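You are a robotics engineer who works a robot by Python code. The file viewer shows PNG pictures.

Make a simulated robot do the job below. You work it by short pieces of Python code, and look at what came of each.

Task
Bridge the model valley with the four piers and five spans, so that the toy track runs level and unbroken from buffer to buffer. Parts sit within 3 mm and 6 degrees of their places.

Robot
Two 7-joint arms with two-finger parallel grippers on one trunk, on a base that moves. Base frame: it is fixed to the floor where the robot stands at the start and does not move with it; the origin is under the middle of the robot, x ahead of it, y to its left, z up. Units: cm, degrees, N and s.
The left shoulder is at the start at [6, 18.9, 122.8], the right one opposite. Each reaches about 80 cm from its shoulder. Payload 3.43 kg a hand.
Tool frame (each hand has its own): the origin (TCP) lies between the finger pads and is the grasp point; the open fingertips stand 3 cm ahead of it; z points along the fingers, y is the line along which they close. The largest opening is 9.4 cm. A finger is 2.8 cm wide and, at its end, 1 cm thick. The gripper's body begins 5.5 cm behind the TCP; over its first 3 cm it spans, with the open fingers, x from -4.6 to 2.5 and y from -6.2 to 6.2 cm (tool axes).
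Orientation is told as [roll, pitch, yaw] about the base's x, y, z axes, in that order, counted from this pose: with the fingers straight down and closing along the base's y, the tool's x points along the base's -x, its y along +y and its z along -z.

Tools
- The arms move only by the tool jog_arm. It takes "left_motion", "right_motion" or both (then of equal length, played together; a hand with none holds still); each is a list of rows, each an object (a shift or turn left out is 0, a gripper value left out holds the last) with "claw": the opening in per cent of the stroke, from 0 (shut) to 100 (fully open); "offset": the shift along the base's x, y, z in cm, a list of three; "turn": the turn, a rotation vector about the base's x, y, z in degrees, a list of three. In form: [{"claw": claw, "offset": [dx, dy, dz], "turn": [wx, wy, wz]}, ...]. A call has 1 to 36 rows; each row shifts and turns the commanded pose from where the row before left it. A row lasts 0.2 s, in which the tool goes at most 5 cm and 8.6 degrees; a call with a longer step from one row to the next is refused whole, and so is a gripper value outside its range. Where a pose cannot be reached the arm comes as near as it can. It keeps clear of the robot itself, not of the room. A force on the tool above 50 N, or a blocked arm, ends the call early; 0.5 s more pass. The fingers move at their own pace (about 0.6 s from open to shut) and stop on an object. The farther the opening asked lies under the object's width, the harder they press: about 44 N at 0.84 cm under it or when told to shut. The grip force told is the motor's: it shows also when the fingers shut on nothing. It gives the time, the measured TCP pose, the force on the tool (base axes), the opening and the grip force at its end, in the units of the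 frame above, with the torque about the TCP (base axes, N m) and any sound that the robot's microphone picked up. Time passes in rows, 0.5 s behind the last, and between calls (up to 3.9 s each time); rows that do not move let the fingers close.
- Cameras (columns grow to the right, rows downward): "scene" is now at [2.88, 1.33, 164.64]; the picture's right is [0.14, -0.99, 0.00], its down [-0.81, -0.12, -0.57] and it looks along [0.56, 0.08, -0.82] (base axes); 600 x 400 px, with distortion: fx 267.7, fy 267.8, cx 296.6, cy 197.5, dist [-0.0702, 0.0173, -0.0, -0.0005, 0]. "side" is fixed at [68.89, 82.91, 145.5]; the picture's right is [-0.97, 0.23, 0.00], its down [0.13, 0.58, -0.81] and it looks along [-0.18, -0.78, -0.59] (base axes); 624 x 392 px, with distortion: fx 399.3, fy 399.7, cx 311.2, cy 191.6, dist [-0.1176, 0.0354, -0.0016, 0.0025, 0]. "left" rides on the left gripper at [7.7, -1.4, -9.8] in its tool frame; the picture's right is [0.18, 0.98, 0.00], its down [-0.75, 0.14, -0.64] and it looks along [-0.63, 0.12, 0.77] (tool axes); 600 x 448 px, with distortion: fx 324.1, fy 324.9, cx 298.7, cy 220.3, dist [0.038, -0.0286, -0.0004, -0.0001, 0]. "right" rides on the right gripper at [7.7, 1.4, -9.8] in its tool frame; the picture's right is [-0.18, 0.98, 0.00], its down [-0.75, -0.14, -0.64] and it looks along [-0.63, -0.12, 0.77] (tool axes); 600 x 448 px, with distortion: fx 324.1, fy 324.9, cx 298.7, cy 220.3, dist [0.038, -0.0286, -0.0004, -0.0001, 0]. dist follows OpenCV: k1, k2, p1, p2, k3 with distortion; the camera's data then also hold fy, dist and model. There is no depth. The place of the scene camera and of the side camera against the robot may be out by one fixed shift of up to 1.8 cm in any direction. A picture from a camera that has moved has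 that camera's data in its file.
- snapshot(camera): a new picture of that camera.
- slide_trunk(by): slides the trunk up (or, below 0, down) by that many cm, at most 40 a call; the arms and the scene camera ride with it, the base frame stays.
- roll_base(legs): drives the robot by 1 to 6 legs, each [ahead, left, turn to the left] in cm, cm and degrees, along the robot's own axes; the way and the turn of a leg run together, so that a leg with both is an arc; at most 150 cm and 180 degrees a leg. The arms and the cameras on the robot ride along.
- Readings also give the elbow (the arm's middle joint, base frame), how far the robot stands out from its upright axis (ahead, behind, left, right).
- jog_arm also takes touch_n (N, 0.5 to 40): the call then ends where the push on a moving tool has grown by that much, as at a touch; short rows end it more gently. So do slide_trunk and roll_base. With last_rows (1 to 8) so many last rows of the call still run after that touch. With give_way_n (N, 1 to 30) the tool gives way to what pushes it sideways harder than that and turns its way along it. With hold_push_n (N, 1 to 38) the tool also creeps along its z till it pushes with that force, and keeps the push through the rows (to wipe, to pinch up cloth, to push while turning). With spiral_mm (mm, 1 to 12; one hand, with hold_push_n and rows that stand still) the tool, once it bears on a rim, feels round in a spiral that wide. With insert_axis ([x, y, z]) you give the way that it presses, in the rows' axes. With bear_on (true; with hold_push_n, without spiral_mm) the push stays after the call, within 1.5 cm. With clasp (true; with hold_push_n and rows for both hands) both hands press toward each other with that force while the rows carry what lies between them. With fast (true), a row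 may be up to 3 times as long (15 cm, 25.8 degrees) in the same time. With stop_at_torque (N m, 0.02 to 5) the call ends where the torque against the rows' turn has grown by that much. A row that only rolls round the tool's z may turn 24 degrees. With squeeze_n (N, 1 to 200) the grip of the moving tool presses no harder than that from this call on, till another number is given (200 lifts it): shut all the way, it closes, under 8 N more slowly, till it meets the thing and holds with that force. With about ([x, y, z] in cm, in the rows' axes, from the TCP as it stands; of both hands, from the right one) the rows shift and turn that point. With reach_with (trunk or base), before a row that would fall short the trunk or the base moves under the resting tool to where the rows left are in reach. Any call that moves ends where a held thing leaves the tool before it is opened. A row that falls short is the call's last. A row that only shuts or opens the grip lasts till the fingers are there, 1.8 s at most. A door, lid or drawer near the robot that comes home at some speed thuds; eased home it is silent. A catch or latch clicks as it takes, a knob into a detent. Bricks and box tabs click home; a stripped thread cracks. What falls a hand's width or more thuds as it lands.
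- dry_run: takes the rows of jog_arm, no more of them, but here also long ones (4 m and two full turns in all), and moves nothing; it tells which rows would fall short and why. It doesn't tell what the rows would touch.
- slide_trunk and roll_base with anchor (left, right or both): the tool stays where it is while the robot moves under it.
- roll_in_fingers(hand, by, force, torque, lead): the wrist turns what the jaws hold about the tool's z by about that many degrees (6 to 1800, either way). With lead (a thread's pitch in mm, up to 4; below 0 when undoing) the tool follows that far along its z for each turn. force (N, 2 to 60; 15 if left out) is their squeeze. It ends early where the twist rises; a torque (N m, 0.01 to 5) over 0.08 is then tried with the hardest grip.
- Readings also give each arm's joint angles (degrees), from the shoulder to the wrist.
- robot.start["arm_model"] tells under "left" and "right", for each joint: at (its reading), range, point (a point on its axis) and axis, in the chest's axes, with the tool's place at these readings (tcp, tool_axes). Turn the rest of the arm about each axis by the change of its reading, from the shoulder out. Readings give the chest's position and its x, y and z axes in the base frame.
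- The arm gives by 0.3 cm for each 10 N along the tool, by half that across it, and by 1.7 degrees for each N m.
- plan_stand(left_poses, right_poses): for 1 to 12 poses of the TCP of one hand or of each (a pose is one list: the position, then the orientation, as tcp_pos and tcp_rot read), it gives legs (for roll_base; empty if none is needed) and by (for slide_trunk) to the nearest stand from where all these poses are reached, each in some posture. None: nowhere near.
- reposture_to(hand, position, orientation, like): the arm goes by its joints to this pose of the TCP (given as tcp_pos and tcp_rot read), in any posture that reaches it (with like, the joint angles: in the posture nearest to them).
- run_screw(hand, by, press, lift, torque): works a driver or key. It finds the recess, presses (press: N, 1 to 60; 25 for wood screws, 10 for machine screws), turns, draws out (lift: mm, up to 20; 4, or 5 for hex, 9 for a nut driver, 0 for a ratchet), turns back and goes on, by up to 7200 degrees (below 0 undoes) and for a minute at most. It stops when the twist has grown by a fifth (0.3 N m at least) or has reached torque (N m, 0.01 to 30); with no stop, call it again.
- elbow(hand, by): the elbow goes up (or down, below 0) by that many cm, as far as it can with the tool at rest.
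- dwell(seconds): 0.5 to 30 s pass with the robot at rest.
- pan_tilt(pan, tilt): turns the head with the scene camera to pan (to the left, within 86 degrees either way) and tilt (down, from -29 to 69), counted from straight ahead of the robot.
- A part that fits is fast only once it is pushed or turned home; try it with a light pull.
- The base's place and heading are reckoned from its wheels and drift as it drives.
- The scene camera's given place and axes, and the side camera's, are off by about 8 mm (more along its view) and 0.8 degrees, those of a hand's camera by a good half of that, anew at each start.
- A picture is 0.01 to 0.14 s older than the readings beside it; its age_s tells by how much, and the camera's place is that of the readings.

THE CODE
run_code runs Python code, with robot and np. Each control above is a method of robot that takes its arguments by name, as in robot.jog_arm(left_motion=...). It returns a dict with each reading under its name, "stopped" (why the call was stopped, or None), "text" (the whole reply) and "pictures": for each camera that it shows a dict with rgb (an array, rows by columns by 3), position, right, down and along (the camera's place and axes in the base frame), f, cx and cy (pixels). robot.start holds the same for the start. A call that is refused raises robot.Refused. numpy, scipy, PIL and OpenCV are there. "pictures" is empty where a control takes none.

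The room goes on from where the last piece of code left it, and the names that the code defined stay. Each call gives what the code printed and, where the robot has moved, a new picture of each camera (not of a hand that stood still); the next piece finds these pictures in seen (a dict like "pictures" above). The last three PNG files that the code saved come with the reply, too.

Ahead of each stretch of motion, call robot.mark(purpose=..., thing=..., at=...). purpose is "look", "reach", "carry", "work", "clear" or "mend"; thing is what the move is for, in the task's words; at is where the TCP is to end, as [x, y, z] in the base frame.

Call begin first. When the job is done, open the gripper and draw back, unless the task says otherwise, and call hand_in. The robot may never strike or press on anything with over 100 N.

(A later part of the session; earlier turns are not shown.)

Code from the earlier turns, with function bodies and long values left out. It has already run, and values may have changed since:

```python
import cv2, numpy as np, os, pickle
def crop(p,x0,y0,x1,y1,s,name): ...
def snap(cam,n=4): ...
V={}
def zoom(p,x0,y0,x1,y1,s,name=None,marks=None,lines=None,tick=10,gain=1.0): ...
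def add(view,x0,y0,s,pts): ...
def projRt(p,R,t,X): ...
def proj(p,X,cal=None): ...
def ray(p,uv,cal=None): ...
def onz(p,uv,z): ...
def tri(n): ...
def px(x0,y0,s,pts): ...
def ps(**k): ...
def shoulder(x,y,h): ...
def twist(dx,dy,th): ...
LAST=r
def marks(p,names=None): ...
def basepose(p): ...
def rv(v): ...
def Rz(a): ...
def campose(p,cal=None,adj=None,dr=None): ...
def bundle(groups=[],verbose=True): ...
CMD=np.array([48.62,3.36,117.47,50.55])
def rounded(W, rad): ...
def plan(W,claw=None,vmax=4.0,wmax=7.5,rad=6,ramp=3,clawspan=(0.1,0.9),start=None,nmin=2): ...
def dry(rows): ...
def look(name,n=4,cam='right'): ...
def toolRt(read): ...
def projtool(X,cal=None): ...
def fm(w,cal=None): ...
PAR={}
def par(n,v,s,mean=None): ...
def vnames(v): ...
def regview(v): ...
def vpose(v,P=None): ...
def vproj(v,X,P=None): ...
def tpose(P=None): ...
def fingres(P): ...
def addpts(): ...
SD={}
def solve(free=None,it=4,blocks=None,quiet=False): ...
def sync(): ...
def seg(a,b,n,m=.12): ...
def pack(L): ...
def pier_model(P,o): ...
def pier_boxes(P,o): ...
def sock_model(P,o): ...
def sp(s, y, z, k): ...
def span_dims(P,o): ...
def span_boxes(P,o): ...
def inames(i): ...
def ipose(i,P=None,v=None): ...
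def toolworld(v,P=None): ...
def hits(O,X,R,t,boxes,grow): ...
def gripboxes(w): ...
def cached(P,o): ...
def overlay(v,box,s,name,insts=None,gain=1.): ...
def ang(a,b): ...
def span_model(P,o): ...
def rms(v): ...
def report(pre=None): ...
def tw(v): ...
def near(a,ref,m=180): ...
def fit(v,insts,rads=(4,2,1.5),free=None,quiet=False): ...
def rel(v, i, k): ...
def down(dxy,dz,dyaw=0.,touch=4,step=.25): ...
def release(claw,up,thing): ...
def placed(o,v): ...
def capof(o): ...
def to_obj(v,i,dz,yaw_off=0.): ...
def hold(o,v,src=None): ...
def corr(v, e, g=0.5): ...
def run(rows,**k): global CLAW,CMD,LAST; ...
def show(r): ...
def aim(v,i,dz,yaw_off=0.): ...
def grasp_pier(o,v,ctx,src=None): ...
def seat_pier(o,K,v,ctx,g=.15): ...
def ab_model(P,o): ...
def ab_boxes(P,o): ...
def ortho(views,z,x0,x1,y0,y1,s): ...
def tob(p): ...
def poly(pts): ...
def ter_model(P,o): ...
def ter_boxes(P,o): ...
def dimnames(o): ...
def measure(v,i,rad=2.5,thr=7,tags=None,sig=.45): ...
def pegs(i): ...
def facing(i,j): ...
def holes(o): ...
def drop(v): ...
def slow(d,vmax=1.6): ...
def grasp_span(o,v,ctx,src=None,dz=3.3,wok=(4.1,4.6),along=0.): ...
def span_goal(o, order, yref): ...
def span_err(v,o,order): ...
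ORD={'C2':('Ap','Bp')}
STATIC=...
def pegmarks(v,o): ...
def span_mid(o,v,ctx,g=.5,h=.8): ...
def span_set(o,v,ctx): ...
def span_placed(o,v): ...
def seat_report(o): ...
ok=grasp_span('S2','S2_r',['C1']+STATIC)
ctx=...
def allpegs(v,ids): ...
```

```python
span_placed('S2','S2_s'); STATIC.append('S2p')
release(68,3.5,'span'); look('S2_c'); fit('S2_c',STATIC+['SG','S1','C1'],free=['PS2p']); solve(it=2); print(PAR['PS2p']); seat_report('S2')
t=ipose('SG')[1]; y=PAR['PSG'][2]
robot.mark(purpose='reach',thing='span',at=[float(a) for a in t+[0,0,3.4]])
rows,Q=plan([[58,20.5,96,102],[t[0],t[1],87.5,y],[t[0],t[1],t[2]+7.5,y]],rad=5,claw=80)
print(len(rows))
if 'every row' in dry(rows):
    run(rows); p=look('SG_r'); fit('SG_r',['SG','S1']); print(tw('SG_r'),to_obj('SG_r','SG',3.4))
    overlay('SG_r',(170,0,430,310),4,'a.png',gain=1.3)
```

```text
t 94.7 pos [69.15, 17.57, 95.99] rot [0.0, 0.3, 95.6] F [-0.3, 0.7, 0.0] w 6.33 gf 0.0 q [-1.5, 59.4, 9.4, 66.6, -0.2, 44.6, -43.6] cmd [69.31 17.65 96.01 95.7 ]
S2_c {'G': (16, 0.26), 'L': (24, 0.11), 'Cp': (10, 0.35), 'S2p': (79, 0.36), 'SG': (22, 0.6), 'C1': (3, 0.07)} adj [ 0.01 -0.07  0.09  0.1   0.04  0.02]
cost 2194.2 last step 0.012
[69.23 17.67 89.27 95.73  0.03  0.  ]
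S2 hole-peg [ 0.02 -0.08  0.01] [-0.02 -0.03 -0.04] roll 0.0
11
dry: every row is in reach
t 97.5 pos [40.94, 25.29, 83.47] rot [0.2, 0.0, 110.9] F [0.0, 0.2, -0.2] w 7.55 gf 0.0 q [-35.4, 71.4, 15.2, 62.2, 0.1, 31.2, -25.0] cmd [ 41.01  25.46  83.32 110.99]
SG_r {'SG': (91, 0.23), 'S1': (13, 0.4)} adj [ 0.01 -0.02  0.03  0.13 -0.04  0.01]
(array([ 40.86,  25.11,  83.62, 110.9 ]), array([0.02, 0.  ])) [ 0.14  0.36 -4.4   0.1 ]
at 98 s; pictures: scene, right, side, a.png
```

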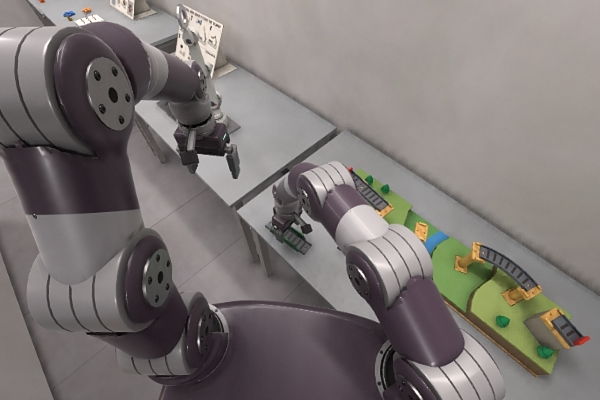

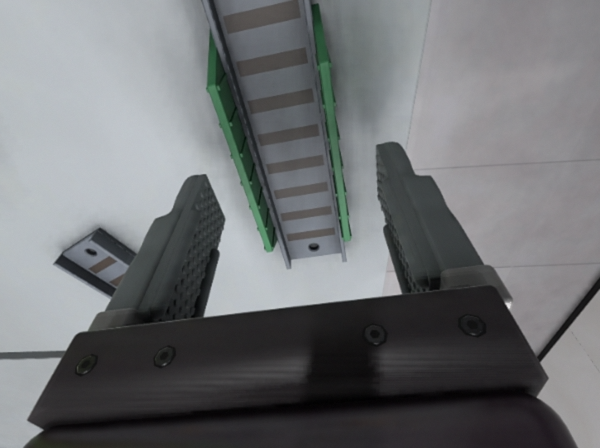

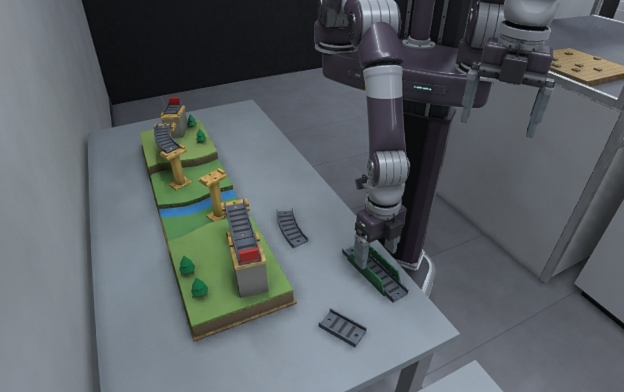

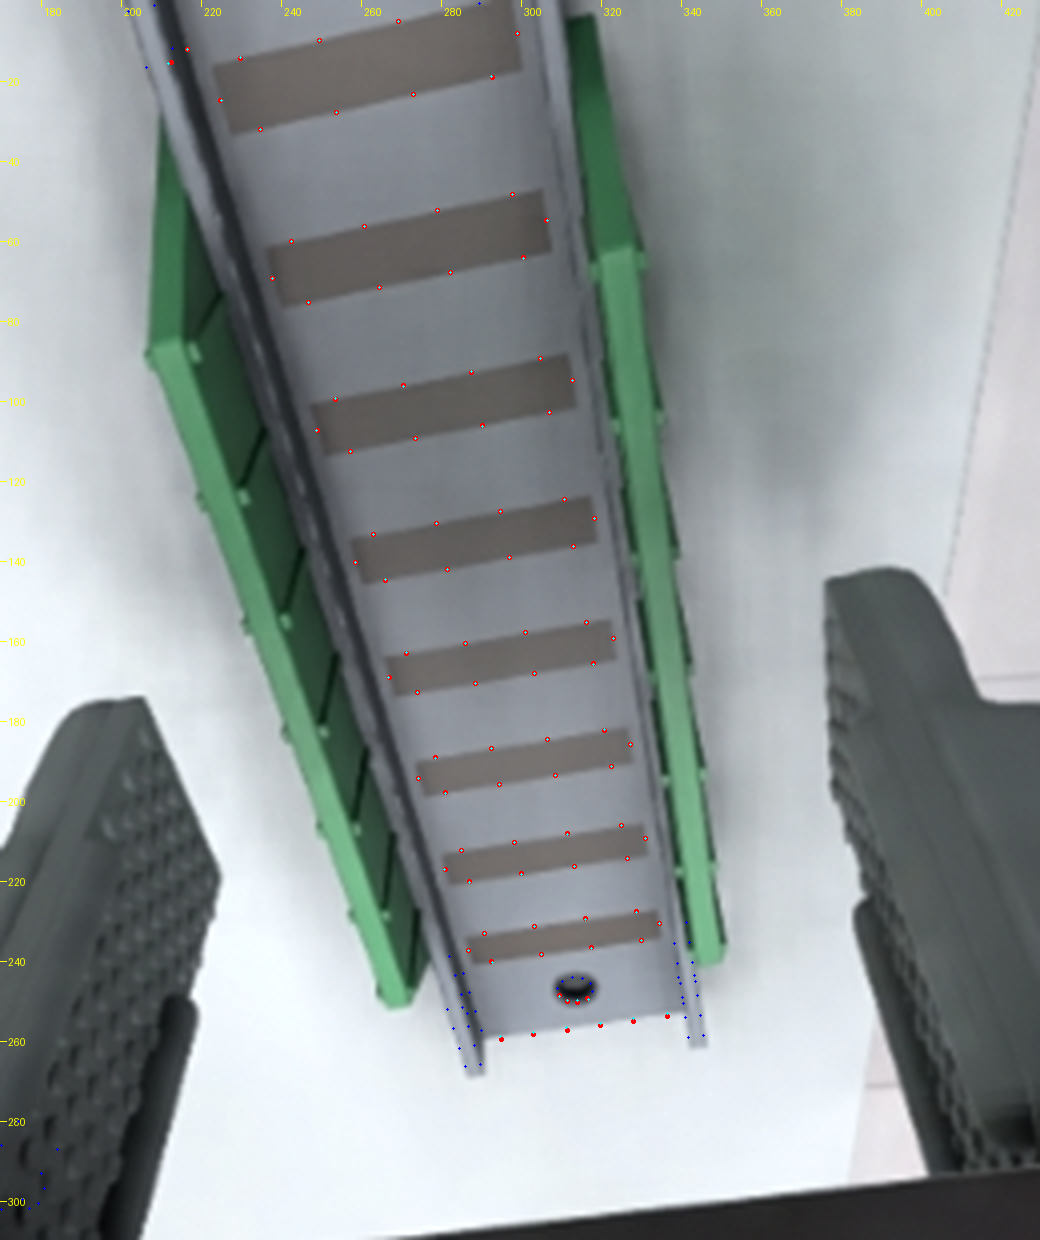

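```python
solve(it=2,quiet=True)
ok=grasp_span('SG','SG_r',['S1'],dz=3.5,wok=(4.7,5.8)); print(ok)
if ok:
    ORD['SG']=('Bp','Dp'); G=span_goal('SG',ORD['SG'],125); print(G)
    rows,Q=plan([CMD+[0.5,-0.4,8,0],[55,13.5,97.6,116],G+[-2,1.7,5,-1],G+[0,0,4.2,0],G+[0,0,2.8,0]],rad=5)
    print(len(rows))
    if 'every row' in dry(rows):
        robot.mark(purpose='carry',thing='span',at=[float(a) for a in G[:3]])
        run(rows); p=look('SG_h'); ctx=STATIC+['C1']
        fit('SG_h',['SGh']+ctx); solve(it=2); print(tw('SG_h'),PAR['PSGh'],SD['adj_SG_h']); e,dy,E=span_err('SG_h','SG',ORD['SG'])
        overlay('SG_h',(0,0,600,310),3,'a.png')
```

```text
t 98.9 pos [40.97, 25.43, 79.43] rot [0.2, 0.0, 110.9] F [0.4, 0.0, 0.4] w 7.55 gf 0.0 q [-35.4, 80.0, 13.6, 55.1, 0.2, 31.3, -25.1] cmd [ 41.01  25.47  79.32 110.97]
SG_r2 {'SG': (84, 0.12), 'S1': (15, 0.6)} adj [-0.04  0.03 -0.04 -0.03 -0.12 -0.07]
span - tcp [ 0.13 -0.12 -0.11] 0.08179139408622405 (array([ 40.95,  25.3 ,  79.43, 110.91]), array([0.05, 0.01]))
t 100.4 pos [40.93, 25.42, 79.38] rot [0.1, 0.3, 110.9] F [0.5, 0.6, 0.9] w 5.59 gf 16.8 q [-35.4, 80.4, 13.3, 54.6, 0.0, 31.9, -24.9] cmd [ 41.01  25.47  79.32 110.97]
SG_g {'S1': (16, 0.52)} adj [-0.02 -0.15 -0.08 -0.03 -0.02 -0.01]
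[ 0.13  0.   -3.61  0.   -0.05 -0.01]
SG_g {'S1': (16, 0.52), 'SGh': (83, 0.13)} adj [-0.02 -0.15 -0.08 -0.03 -0.02 -0.01]
[ 0.05 -0.03 -3.56  0.12  0.07 -0.23] [0.01 0.01 0.01 0.06 0.28 0.11]
True
[ 79.68  -7.92  92.79 125.42]
18
dry: every row is in reach
t 105.1 pos [79.65, -7.69, 95.68] rot [0.1, -0.1, 125.2] F [0.2, -0.6, -1.4] w 5.59 gf 16.7 q [30.7, 45.5, 20.6, 81.5, 0.1, 32.4, -105.5] cmd [ 79.68  -7.92  95.59 125.42]
SG_h {'SGh': (82, 0.09), 'G': (22, 0.38)} adj [ 0.07  0.02  0.06  0.01 -0.02 -0.02]
cost 2277.8 last step 0.015
(array([ 79.63,  -7.79,  95.72, 125.32]), array([ 0.04, -0.16])) [ 0.05 -0.03 -3.56  0.1   0.02 -0.26] [0.06 0.05 0.04 0.09 0.09 0.07]
hole-peg (along,across,up) [ 0.13 -0.01  2.89] [ 0.16 -0.04  2.97] yaw -0.12 roll 0.06
at 105 s; pictures: scene, right, side, a.png
```

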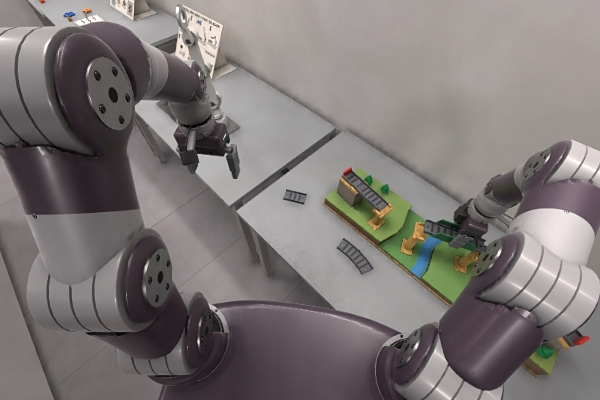

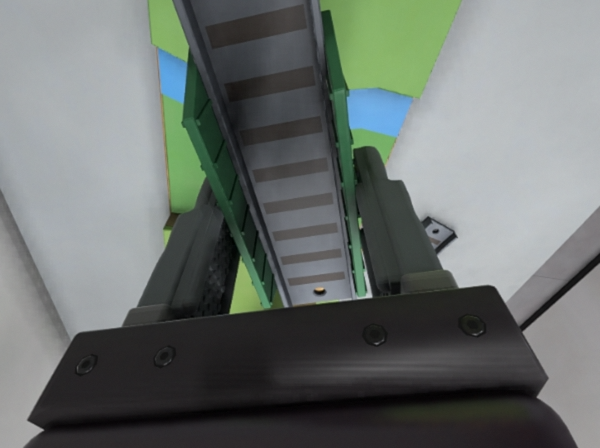

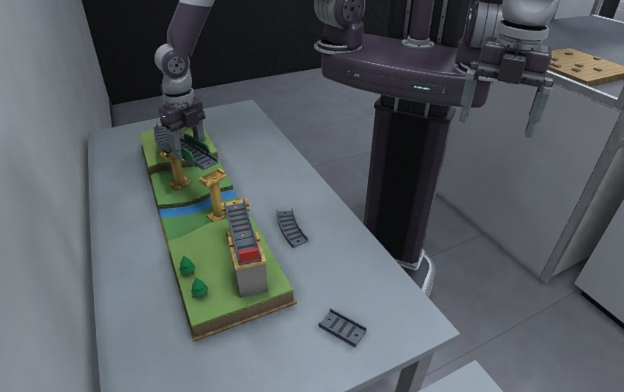

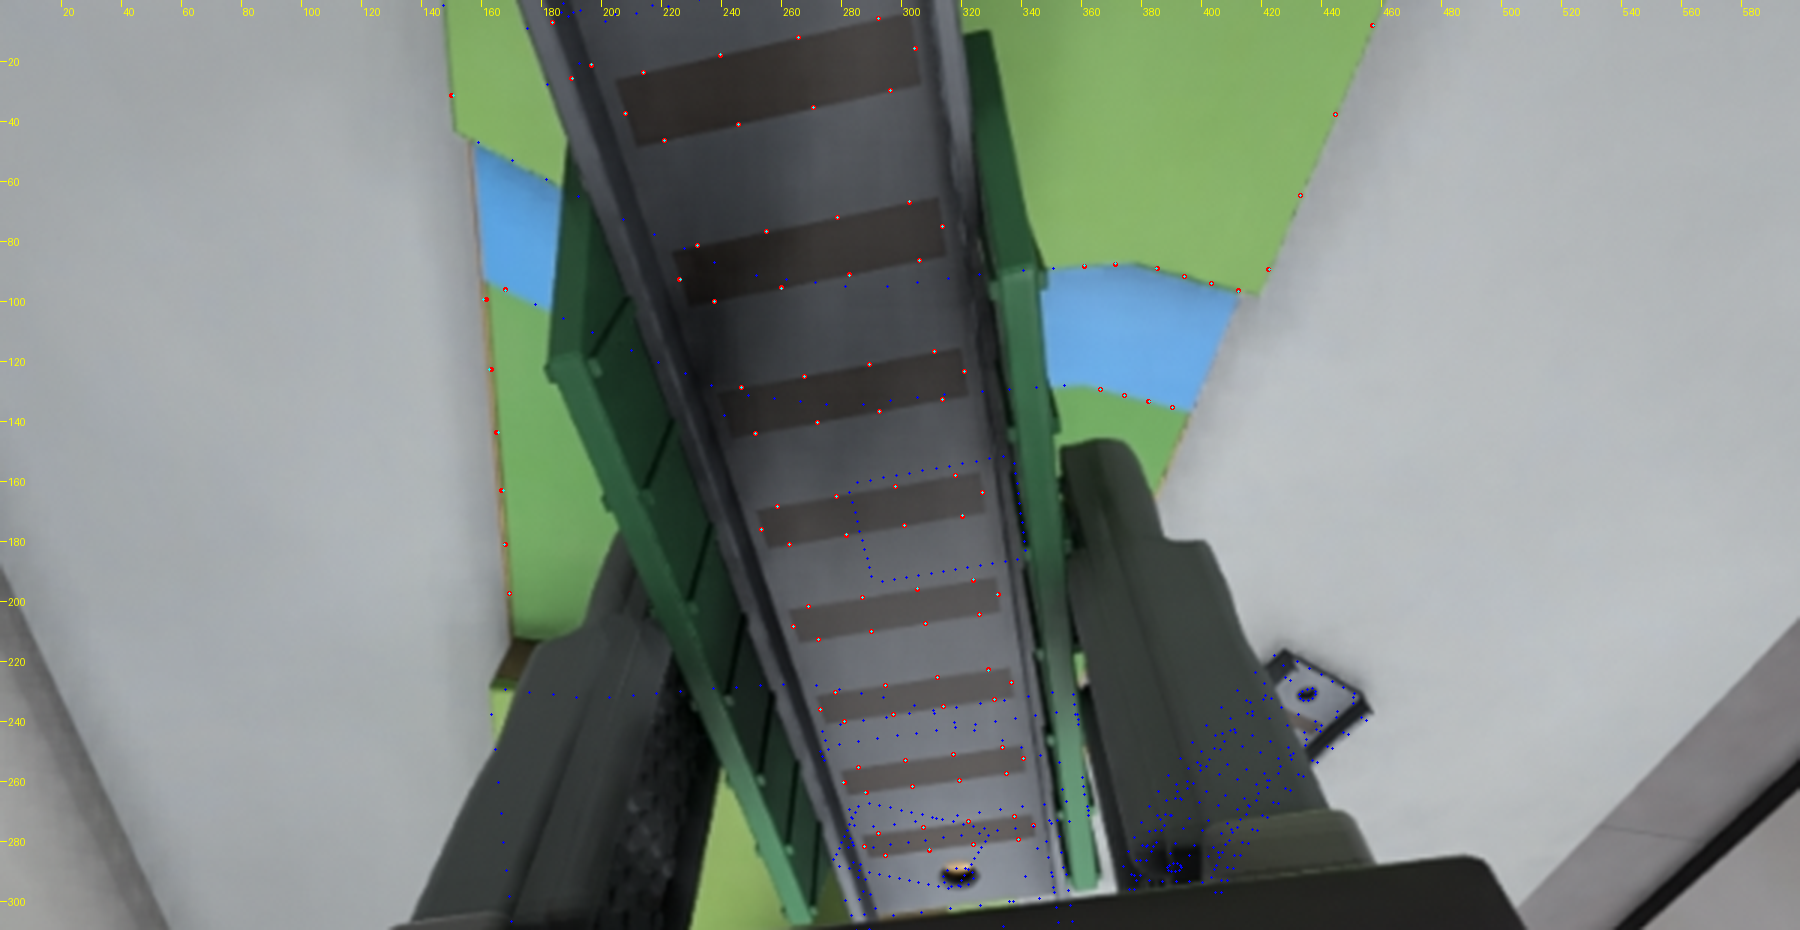

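```python
e,dy,E=span_mid('SG','SG_h',ctx,g=.55,h=1.5)
p=look('side_t',4,'side'); zoom(p,140,110,260,230,8,'b.png',gain=1.4)
overlay('SG_h2',(100,0,500,310),3,'a.png',['G','C1'])
```

```text
hole-peg (along,across,up) [ 0.13 -0.01  2.89] [ 0.16 -0.04  2.97] yaw -0.12 roll 0.06
t 106.4 pos [79.54, -7.89, 94.1] rot [0.1, -0.1, 125.2] F [-0.5, 0.9, -1.2] w 5.59 gf 16.9 q [31.0, 47.3, 21.2, 80.7, 0.2, 30.7, -105.8] cmd [ 79.72  -8.    94.22 125.54]
SG_h2 {'SGh': (82, 0.08), 'G': (25, 0.19)} adj [-0.11  0.06  0.07  0.02  0.04 -0.06]
(array([ 79.57,  -8.04,  94.2 , 125.2 ]), array([ 0.03, -0.09])) [ 0.05 -0.03 -3.56  0.09  0.02 -0.26] [0.05 0.05 0.03 0.09 0.09 0.06]
hole-peg (along,across,up) [-0.04  0.19  1.39] [-0.01  0.13  1.45] yaw -0.24 roll 0.05
at 106 s; pictures: scene, right, side, b.png, a.png
```

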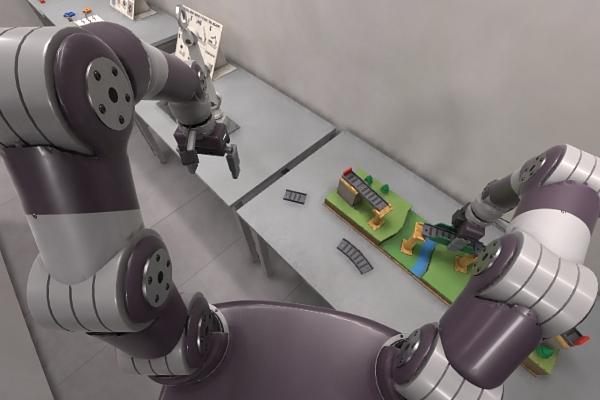

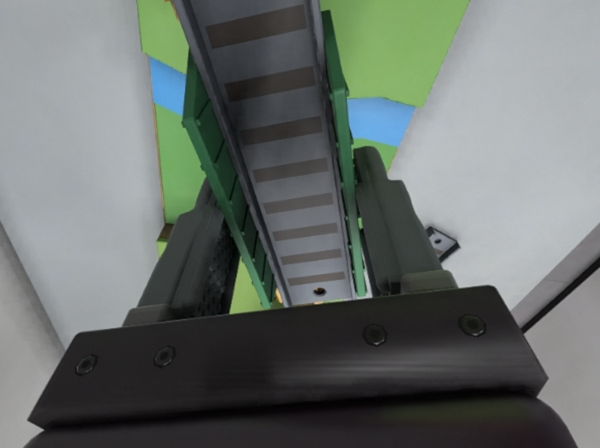

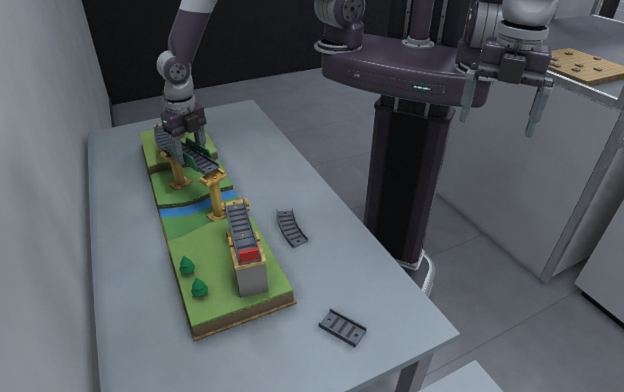

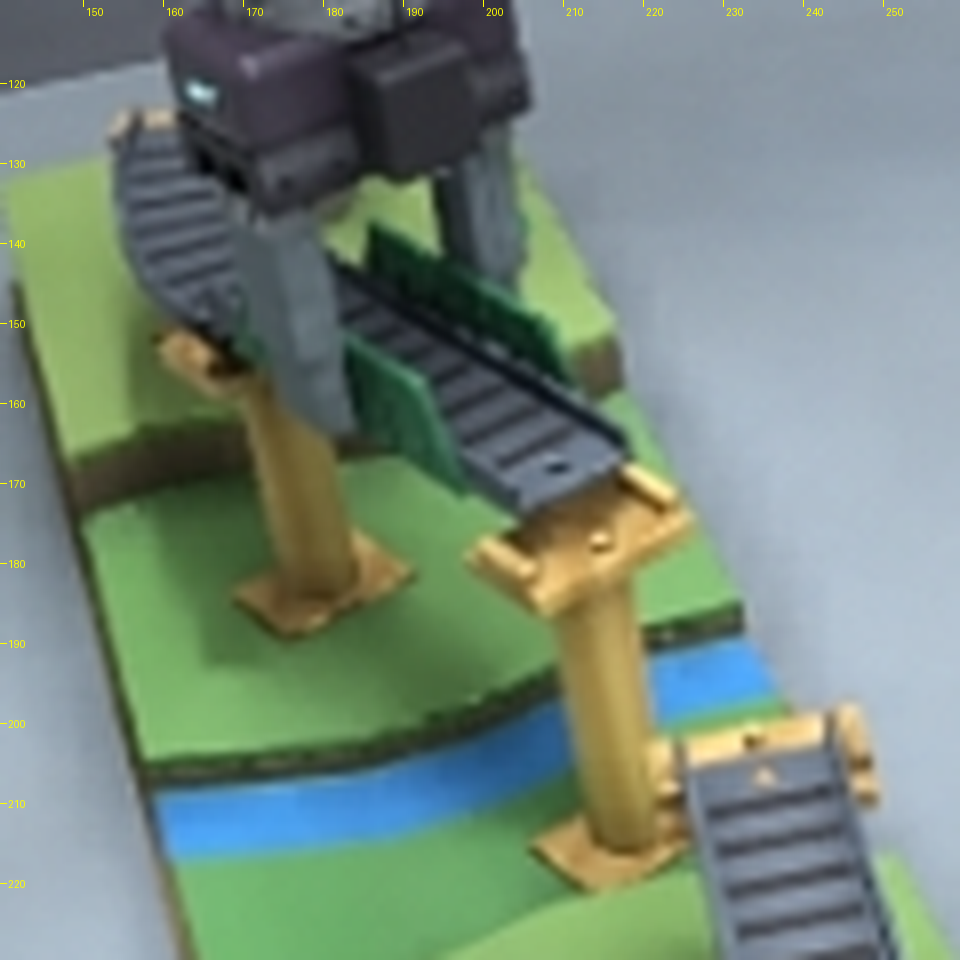

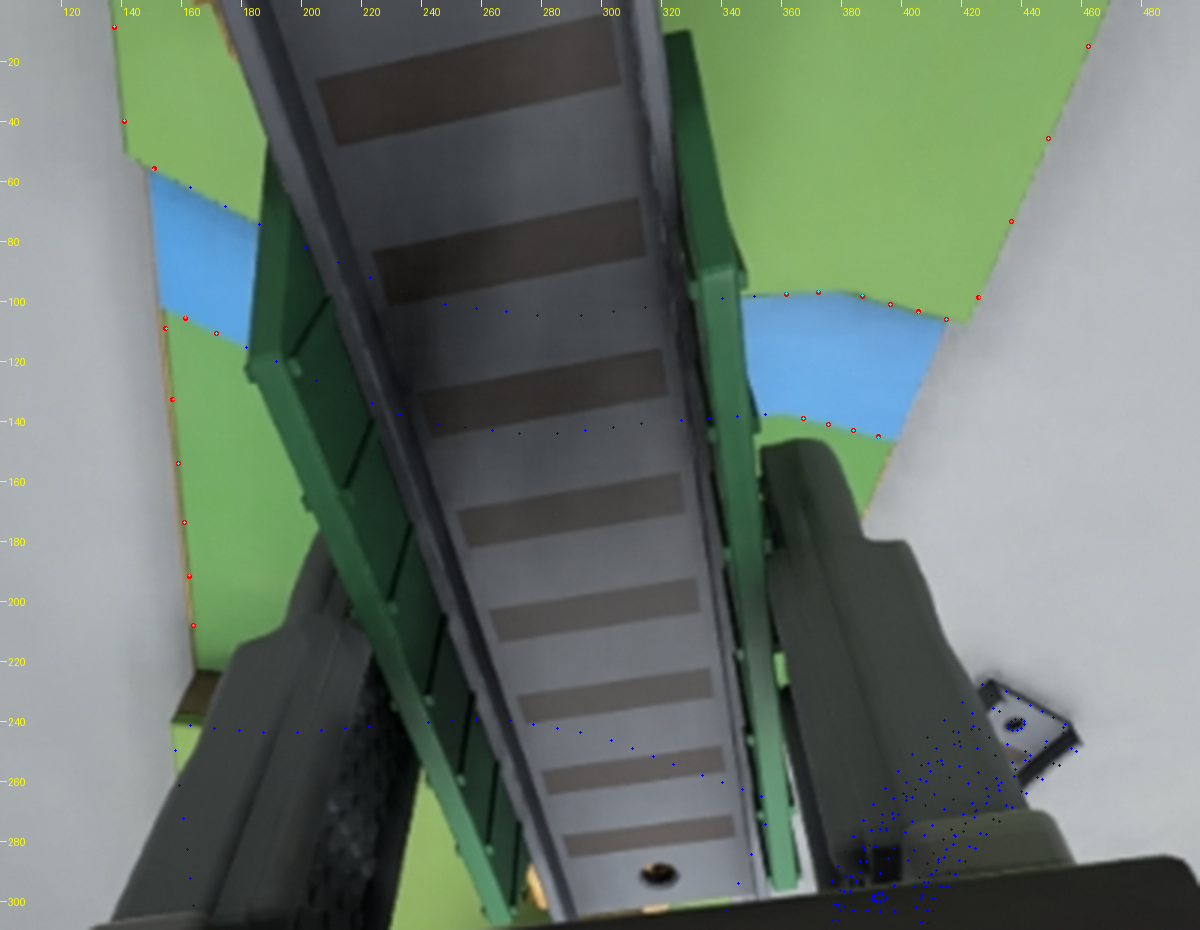

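```python
def span_low(o,v,ctx,g=.6,h=.75):
    e,dy,E=span_err(v,o,ORD[o])
    down(corr(v,e,g),-(e[2]-h)*1.17,dyaw=-dy*.5,touch=3.5,step=.25)
    v2=o+'_l'; look(v2); fit(v2,[o+'h']+ctx); print(tw(v2)); return span_err(v2,o,ORD[o])
e,dy,E=span_low('SG','SG_h2',ctx)
if np.abs(E[:,:2]).max()<.13 and LAST['stopped'] is None:
    e,dy,E=span_set('SG','SG_l',ctx)
    zoom(V['SG_s'],160,0,400,310,3,'a.png',lines=allpegs('SG_s',['Bp','Dp']),gain=1.3)
    p=look('side_t',4,'side'); zoom(p,140,110,260,230,8,'b.png',gain=1.4)
```

```text
hole-peg (along,across,up) [-0.04  0.19  1.39] [-0.01  0.13  1.45] yaw -0.24 roll 0.05
t 107.6 pos [79.59, -7.91, 93.53] rot [0.2, -0.1, 125.8] F [0.6, -1.0, -1.1] w 5.59 gf 16.4 q [31.0, 48.2, 21.4, 80.2, 0.2, 30.3, -106.3] cmd [ 79.78  -7.9   93.56 125.66]
SG_l {'SGh': (82, 0.09), 'G': (25, 0.17), 'Bp': (3, 0.07)} adj [ 0.04 -0.08  0.01  0.04 -0.06 -0.08]
(array([ 79.58,  -8.02,  93.57, 125.67]), array([ 0.16, -0.17]))
hole-peg (along,across,up) [-0.02  0.12  0.74] [0.01 0.19 0.83] yaw 0.23 roll 0.17
at 108 s; pictures: scene, right, side
```

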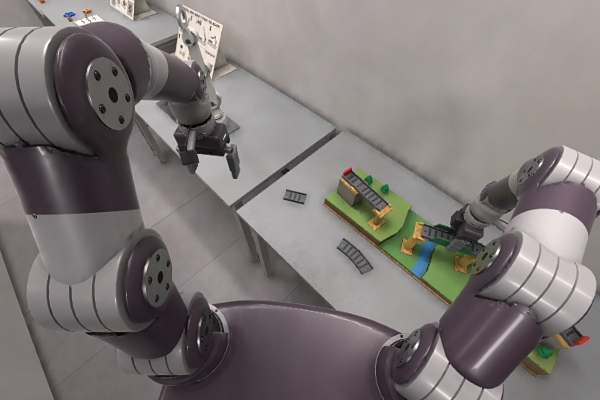

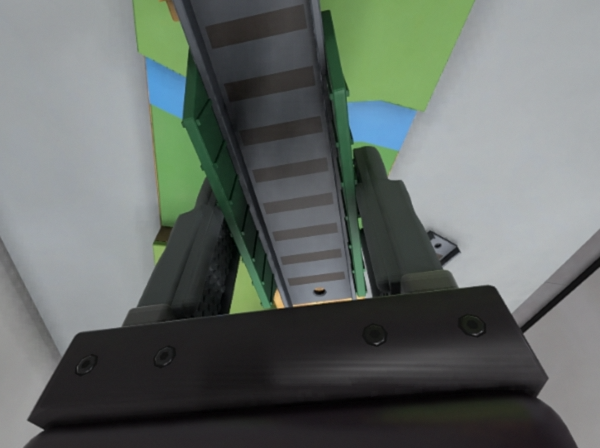

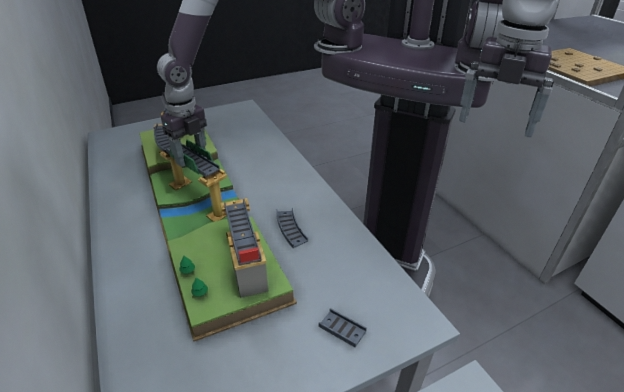

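```python
def span_set(o,v,ctx,g=.75):
    e,dy,E=span_err(v,o,ORD[o])
    r=down(corr(v,e,g),-(e[2]+.6),touch=3.5,step=.2)
    v3=o+'_s'; look(v3); fit(v3,[o+'h']+ctx); print(tw(v3),PAR['P'+o+'h']); return span_err(v3,o,ORD[o])
e,dy,E=span_set('SG','SG_l',ctx,g=.92)
zoom(V['SG_s'],140,0,400,310,3,'a.png',lines=allpegs('SG_s',['Bp','Dp']),gain=1.3)
p=look('side_t',4,'side'); zoom(p,140,110,260,230,8,'b.png',gain=1.4)
```

```text
hole-peg (along,across,up) [-0.02  0.12  0.74] [0.01 0.19 0.83] yaw 0.23 roll 0.17
t 109.4 pos [79.76, -7.9, 92.84] rot [0.1, 0.0, 125.7] F [0.0, -0.5, 0.3] w 5.59 gf 16.7 q [30.8, 49.4, 21.5, 79.3, -0.3, 29.8, -105.7] cmd [ 79.89  -7.82  92.84 125.66]
  > stopped in row 6 (right hand): the force on the tool changed by as much as was asked; the commanded pose now lies on the row's line, as far along as the tool got
SG_s {'SGh': (82, 0.12), 'G': (26, 0.21), 'Bp': (3, 0.05)} adj [-0.03 -0.14  0.14  0.   -0.02 -0.07]
(array([ 79.72,  -7.89,  92.88, 125.62]), array([0.07, 0.06])) [ 0.05 -0.03 -3.56  0.09  0.01 -0.25]
hole-peg (along,across,up) [-0.01 -0.07  0.08] [ 0.02 -0.02  0.1 ] yaw 0.17 roll 0.07
at 109 s; pictures: scene, right, side, a.png, b.png
```

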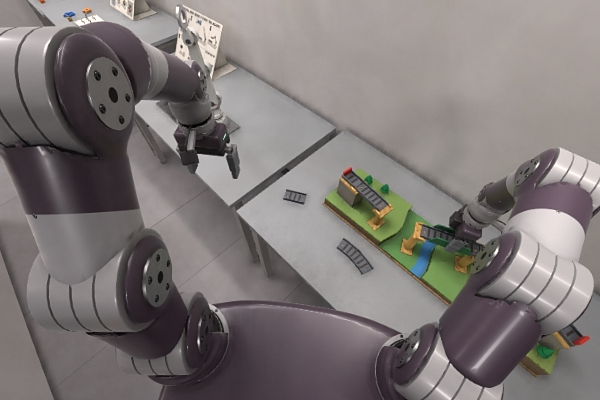

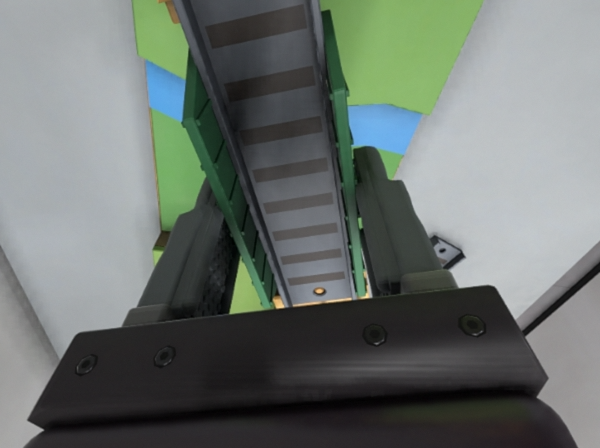

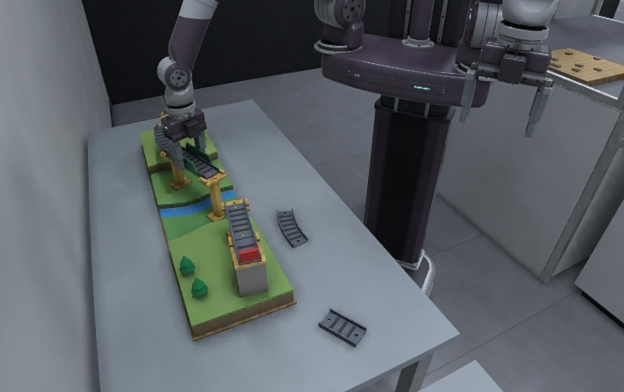

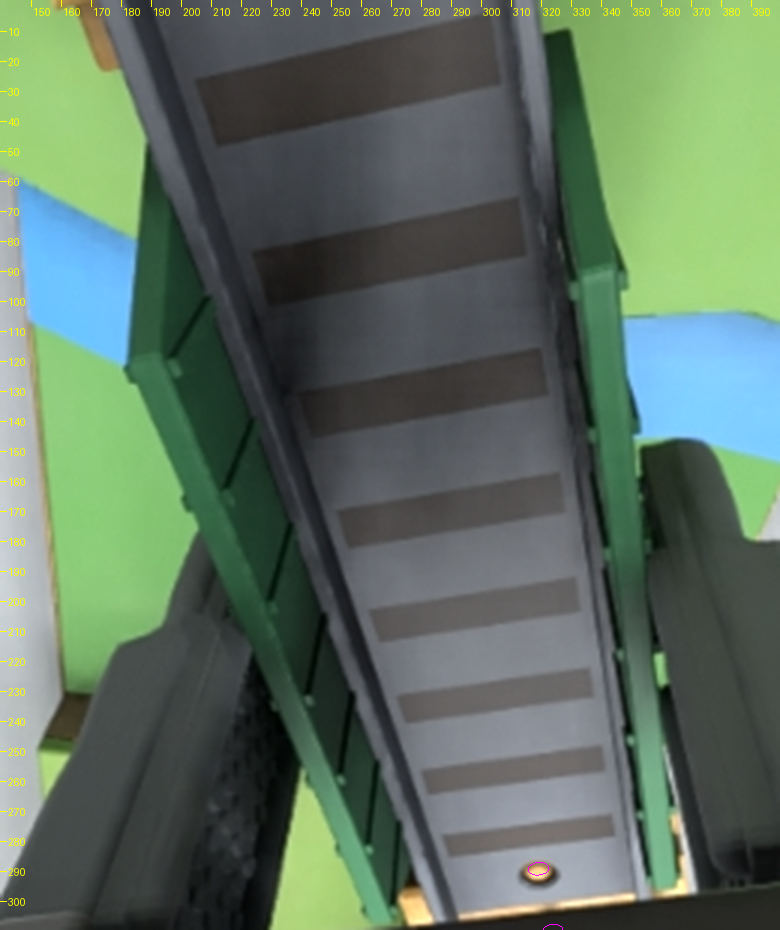

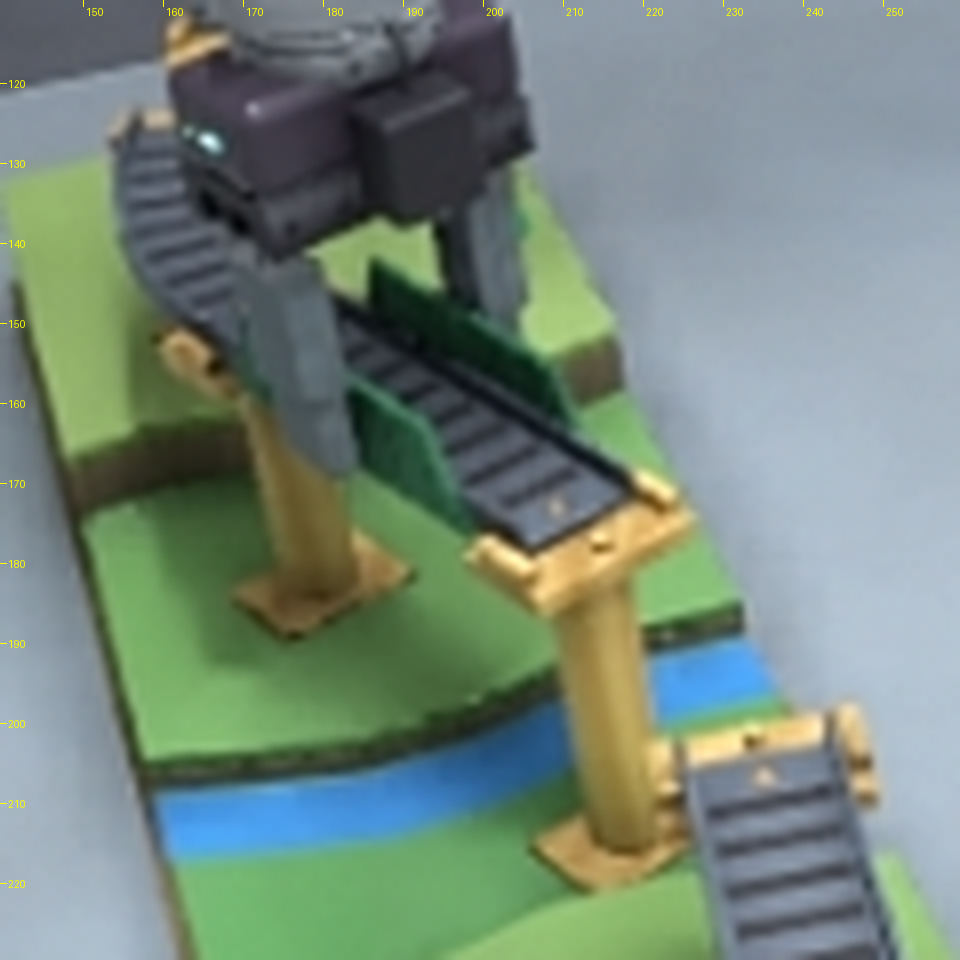

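```python
span_placed('SG','SG_s'); STATIC.append('SGp')
release(80,4.2,'span'); look('SG_c'); fit('SG_c',STATIC+['C1'],free=['PSGp']); solve(it=2); print(PAR['PSGp']); seat_report('SG')
zoom(V['SG_c'],140,0,400,310,3,'a.png',lines=allpegs('SG_c',['Bp','Dp']),gain=1.3)
t=ipose('C1')[1]; y=PAR['PC1'][2]
robot.mark(purpose='reach',thing='span',at=[float(a) for a in t+[0,0,3.3]])
rows,Q=plan([[64.5,1.5,96.8,108],[t[0],t[1],89,y],[t[0],t[1],t[2]+6.8,y]],rad=5,claw=68)
print(len(rows))
if 'every row' in dry(rows):
    run(rows); p=look('C1_r'); fit('C1_r',['C1','S1']+STATIC); print(tw('C1_r'),to_obj('C1_r','C1',3.3))
```

```text
t 111.1 pos [79.8, -7.75, 97.0] rot [0.1, 0.0, 125.7] F [-0.1, -0.1, 1.0] w 7.58 gf 0.0 q [30.7, 43.8, 20.3, 82.1, -0.2, 33.8, -105.6] cmd [ 79.89  -7.82  97.04 125.66]
SG_c {'G': (39, 0.26), 'Cp': (20, 0.38), 'Dp': (10, 0.22), 'SGp': (87, 0.23), 'C1': (15, 0.63)} adj [ 0.05  0.06  0.02 -0.09 -0.08 -0.02]
cost 2358.0 last step 0.004
[ 79.71  -7.84  89.35 125.79  -0.12  -0.13]
SG hole-peg [-0.02 -0.07  0.17] [ 0.01 -0.    0.09] roll -0.03
11
dry: every row is in reach
t 114.2 pos [56.83, 6.76, 82.85] rot [-0.2, 0.0, 97.8] F [0.4, 0.2, -0.9] w 6.46 gf 0.1 q [-6.3, 52.7, 34.8, 85.9, 0.2, 6.4, -41.2] cmd [57.16  6.86 82.62 97.6 ]
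C1_r {'C1': (98, 0.3), 'G': (6, 0.43), 'Cp': (22, 0.25)} adj [ 0.12  0.05 -0.   -0.01  0.14  0.01]
(array([56.85,  6.68, 82.81, 97.92]), array([ 0.14, -0.09])) [ 0.31  0.18 -3.69 -0.32]
at 114 s; pictures: scene, right, side, a.png
```

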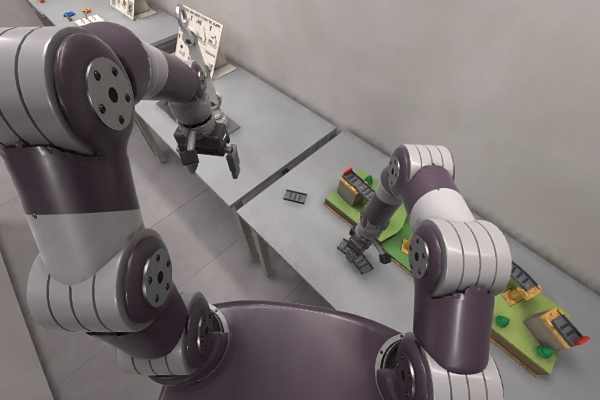

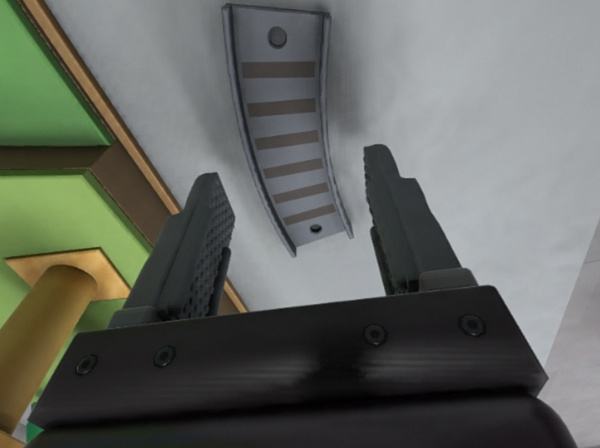

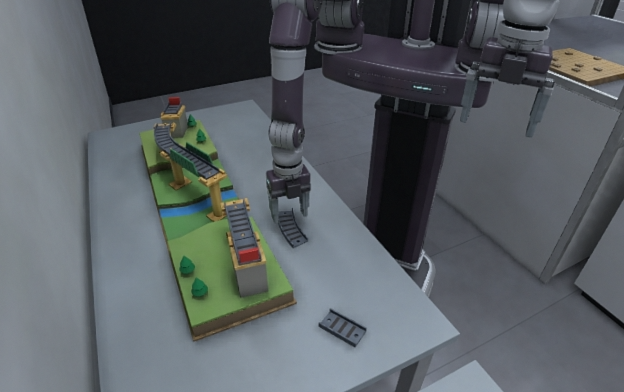

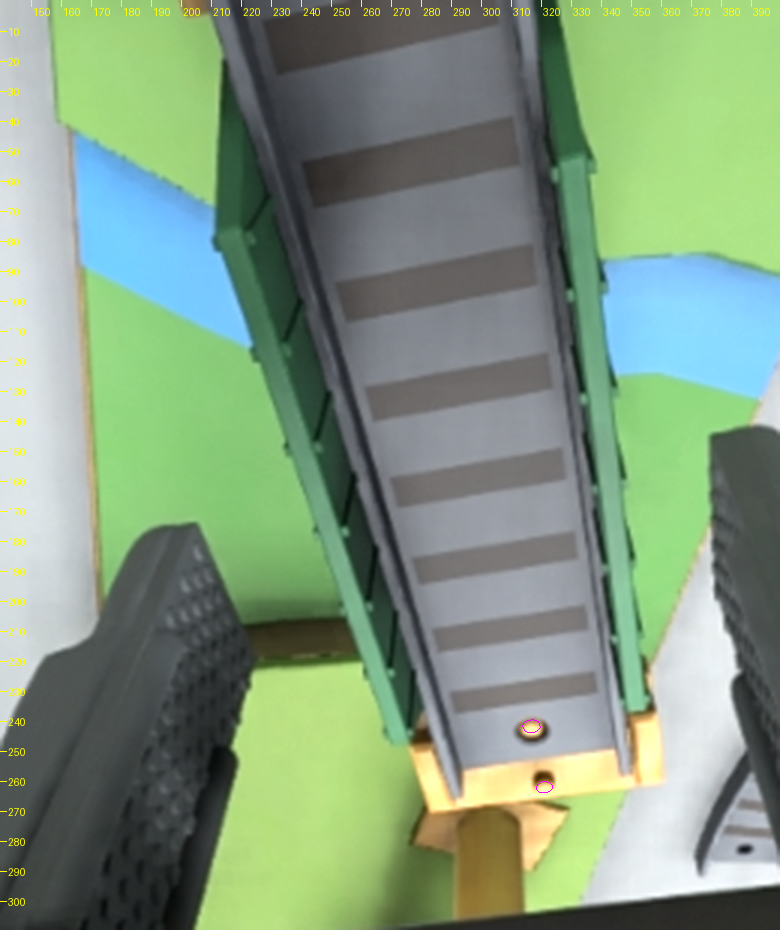

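```python
solve(it=2,quiet=True)
ok=grasp_span('C1','C1_r',STATIC); print(ok)
if ok:
    ORD['C1']=('Cp','Dp'); G=span_goal('C1',ORD['C1'],-69); print(G)
    rows,Q=plan([CMD+[-0.2,0,7,0],[57.5,6.6,97.5,30],[G[0]-2.5,G[1]+.2,97.8,G[3]+12],G+[0,0,4.2,0],G+[0,0,2.8,0]],rad=5,wmax=8.2)
    print(len(rows)); print(Q[::3])
    if 'every row' in dry(rows):
        robot.mark(purpose='carry',thing='span',at=[float(a) for a in G[:3]])
        run(rows); p=look('C1_h'); ctx=list(STATIC)
        fit('C1_h',['C1h']+ctx); solve(it=2); print(tw('C1_h'),PAR['PC1h'],SD['adj_C1_h']); e,dy,E=span_err('C1_h','C1',ORD['C1'])
        overlay('C1_h',(100,0,500,310),3,'a.png')
```

```text
t 115.4 pos [57.04, 6.77, 79.16] rot [-0.2, 0.0, 97.8] F [0.6, 0.8, 0.3] w 6.46 gf 0.0 q [-6.3, 59.7, 34.5, 80.2, 0.2, 5.4, -41.2] cmd [57.16  6.86 79.12 97.59]
C1_r2 {'C1': (100, 0.34), 'G': (3, 0.18), 'Cp': (9, 0.13)} adj [-0.04  0.04  0.06  0.04  0.09 -0.07]
span - tcp [ 0.08 -0.23 -0.1 ] -0.27516086946860696 (array([56.94,  6.75, 79.22, 97.91]), array([ 0.03, -0.09]))
t 117.0 pos [57.04, 6.75, 79.16] rot [0.2, 0.2, 97.8] F [0.1, -0.8, 0.1] w 4.4 gf 16.9 q [-6.3, 59.8, 34.4, 80.1, -0.2, 5.9, -40.9] cmd [57.16  6.86 79.12 97.59]
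C1_g {'G': (4, 0.09), 'Cp': (8, 0.07)} adj [ 0.05 -0.02  0.02  0.01 -0.01 -0.02]
[ 0.07  0.   -3.4   0.   -0.03  0.09]
C1_g {'G': (4, 0.09), 'Cp': (8, 0.07), 'C1h': (98, 0.3)} adj [ 0.05 -0.02  0.02  0.01 -0.01 -0.02]
[ 0.1  -0.07 -3.37  0.19 -0.12 -0.  ] [0.01 0.01 0.02 0.06 0.25 0.14]
True
[ 71.26   5.5   92.63 -69.47]
24
[[ 57.16   6.86  79.12  97.59]
 [ 57.05   6.83  86.28  89.68]
 [ 57.21   6.74  91.52  65.52]
 [ 57.82   6.62  95.03  41.37]
 [ 59.58   6.44  96.95  17.21]
 [ 62.26   6.22  97.62  -6.94]
 [ 65.38   5.97  97.69 -31.09]
 [ 68.68   5.71  97.58 -55.25]
 [ 71.26   5.5   95.43 -69.47]]
dry: every row is in reach
t 122.3 pos [71.1, 5.4, 95.47] rot [0.1, 0.2, -69.3] F [-0.5, 0.2, 0.0] w 4.4 gf 17.3 q [10.6, 43.1, 24.1, 81.7, 0.4, 30.8, 108.9] cmd [ 71.26   5.5   95.43 -69.47]
C1_h {'C1h': (98, 0.31), 'G': (37, 0.29), 'Dp': (3, 0.16)} adj [-0.08 -0.09  0.07 -0.03 -0.02 -0.03]
cost 2507.8 last step 0.027
(array([ 71.25,   5.35,  95.56, -69.29]), array([-0.03,  0.23])) [ 0.1  -0.07 -3.37  0.2  -0.07 -0.02] [0.05 0.05 0.05 0.08 0.09 0.06]
hole-peg (along,across,up) [ 0.11 -0.09  2.94] [ 0.14 -0.05  2.94] yaw 0.18 roll -0.1
at 122 s; pictures: scene, right, side, a.png
```

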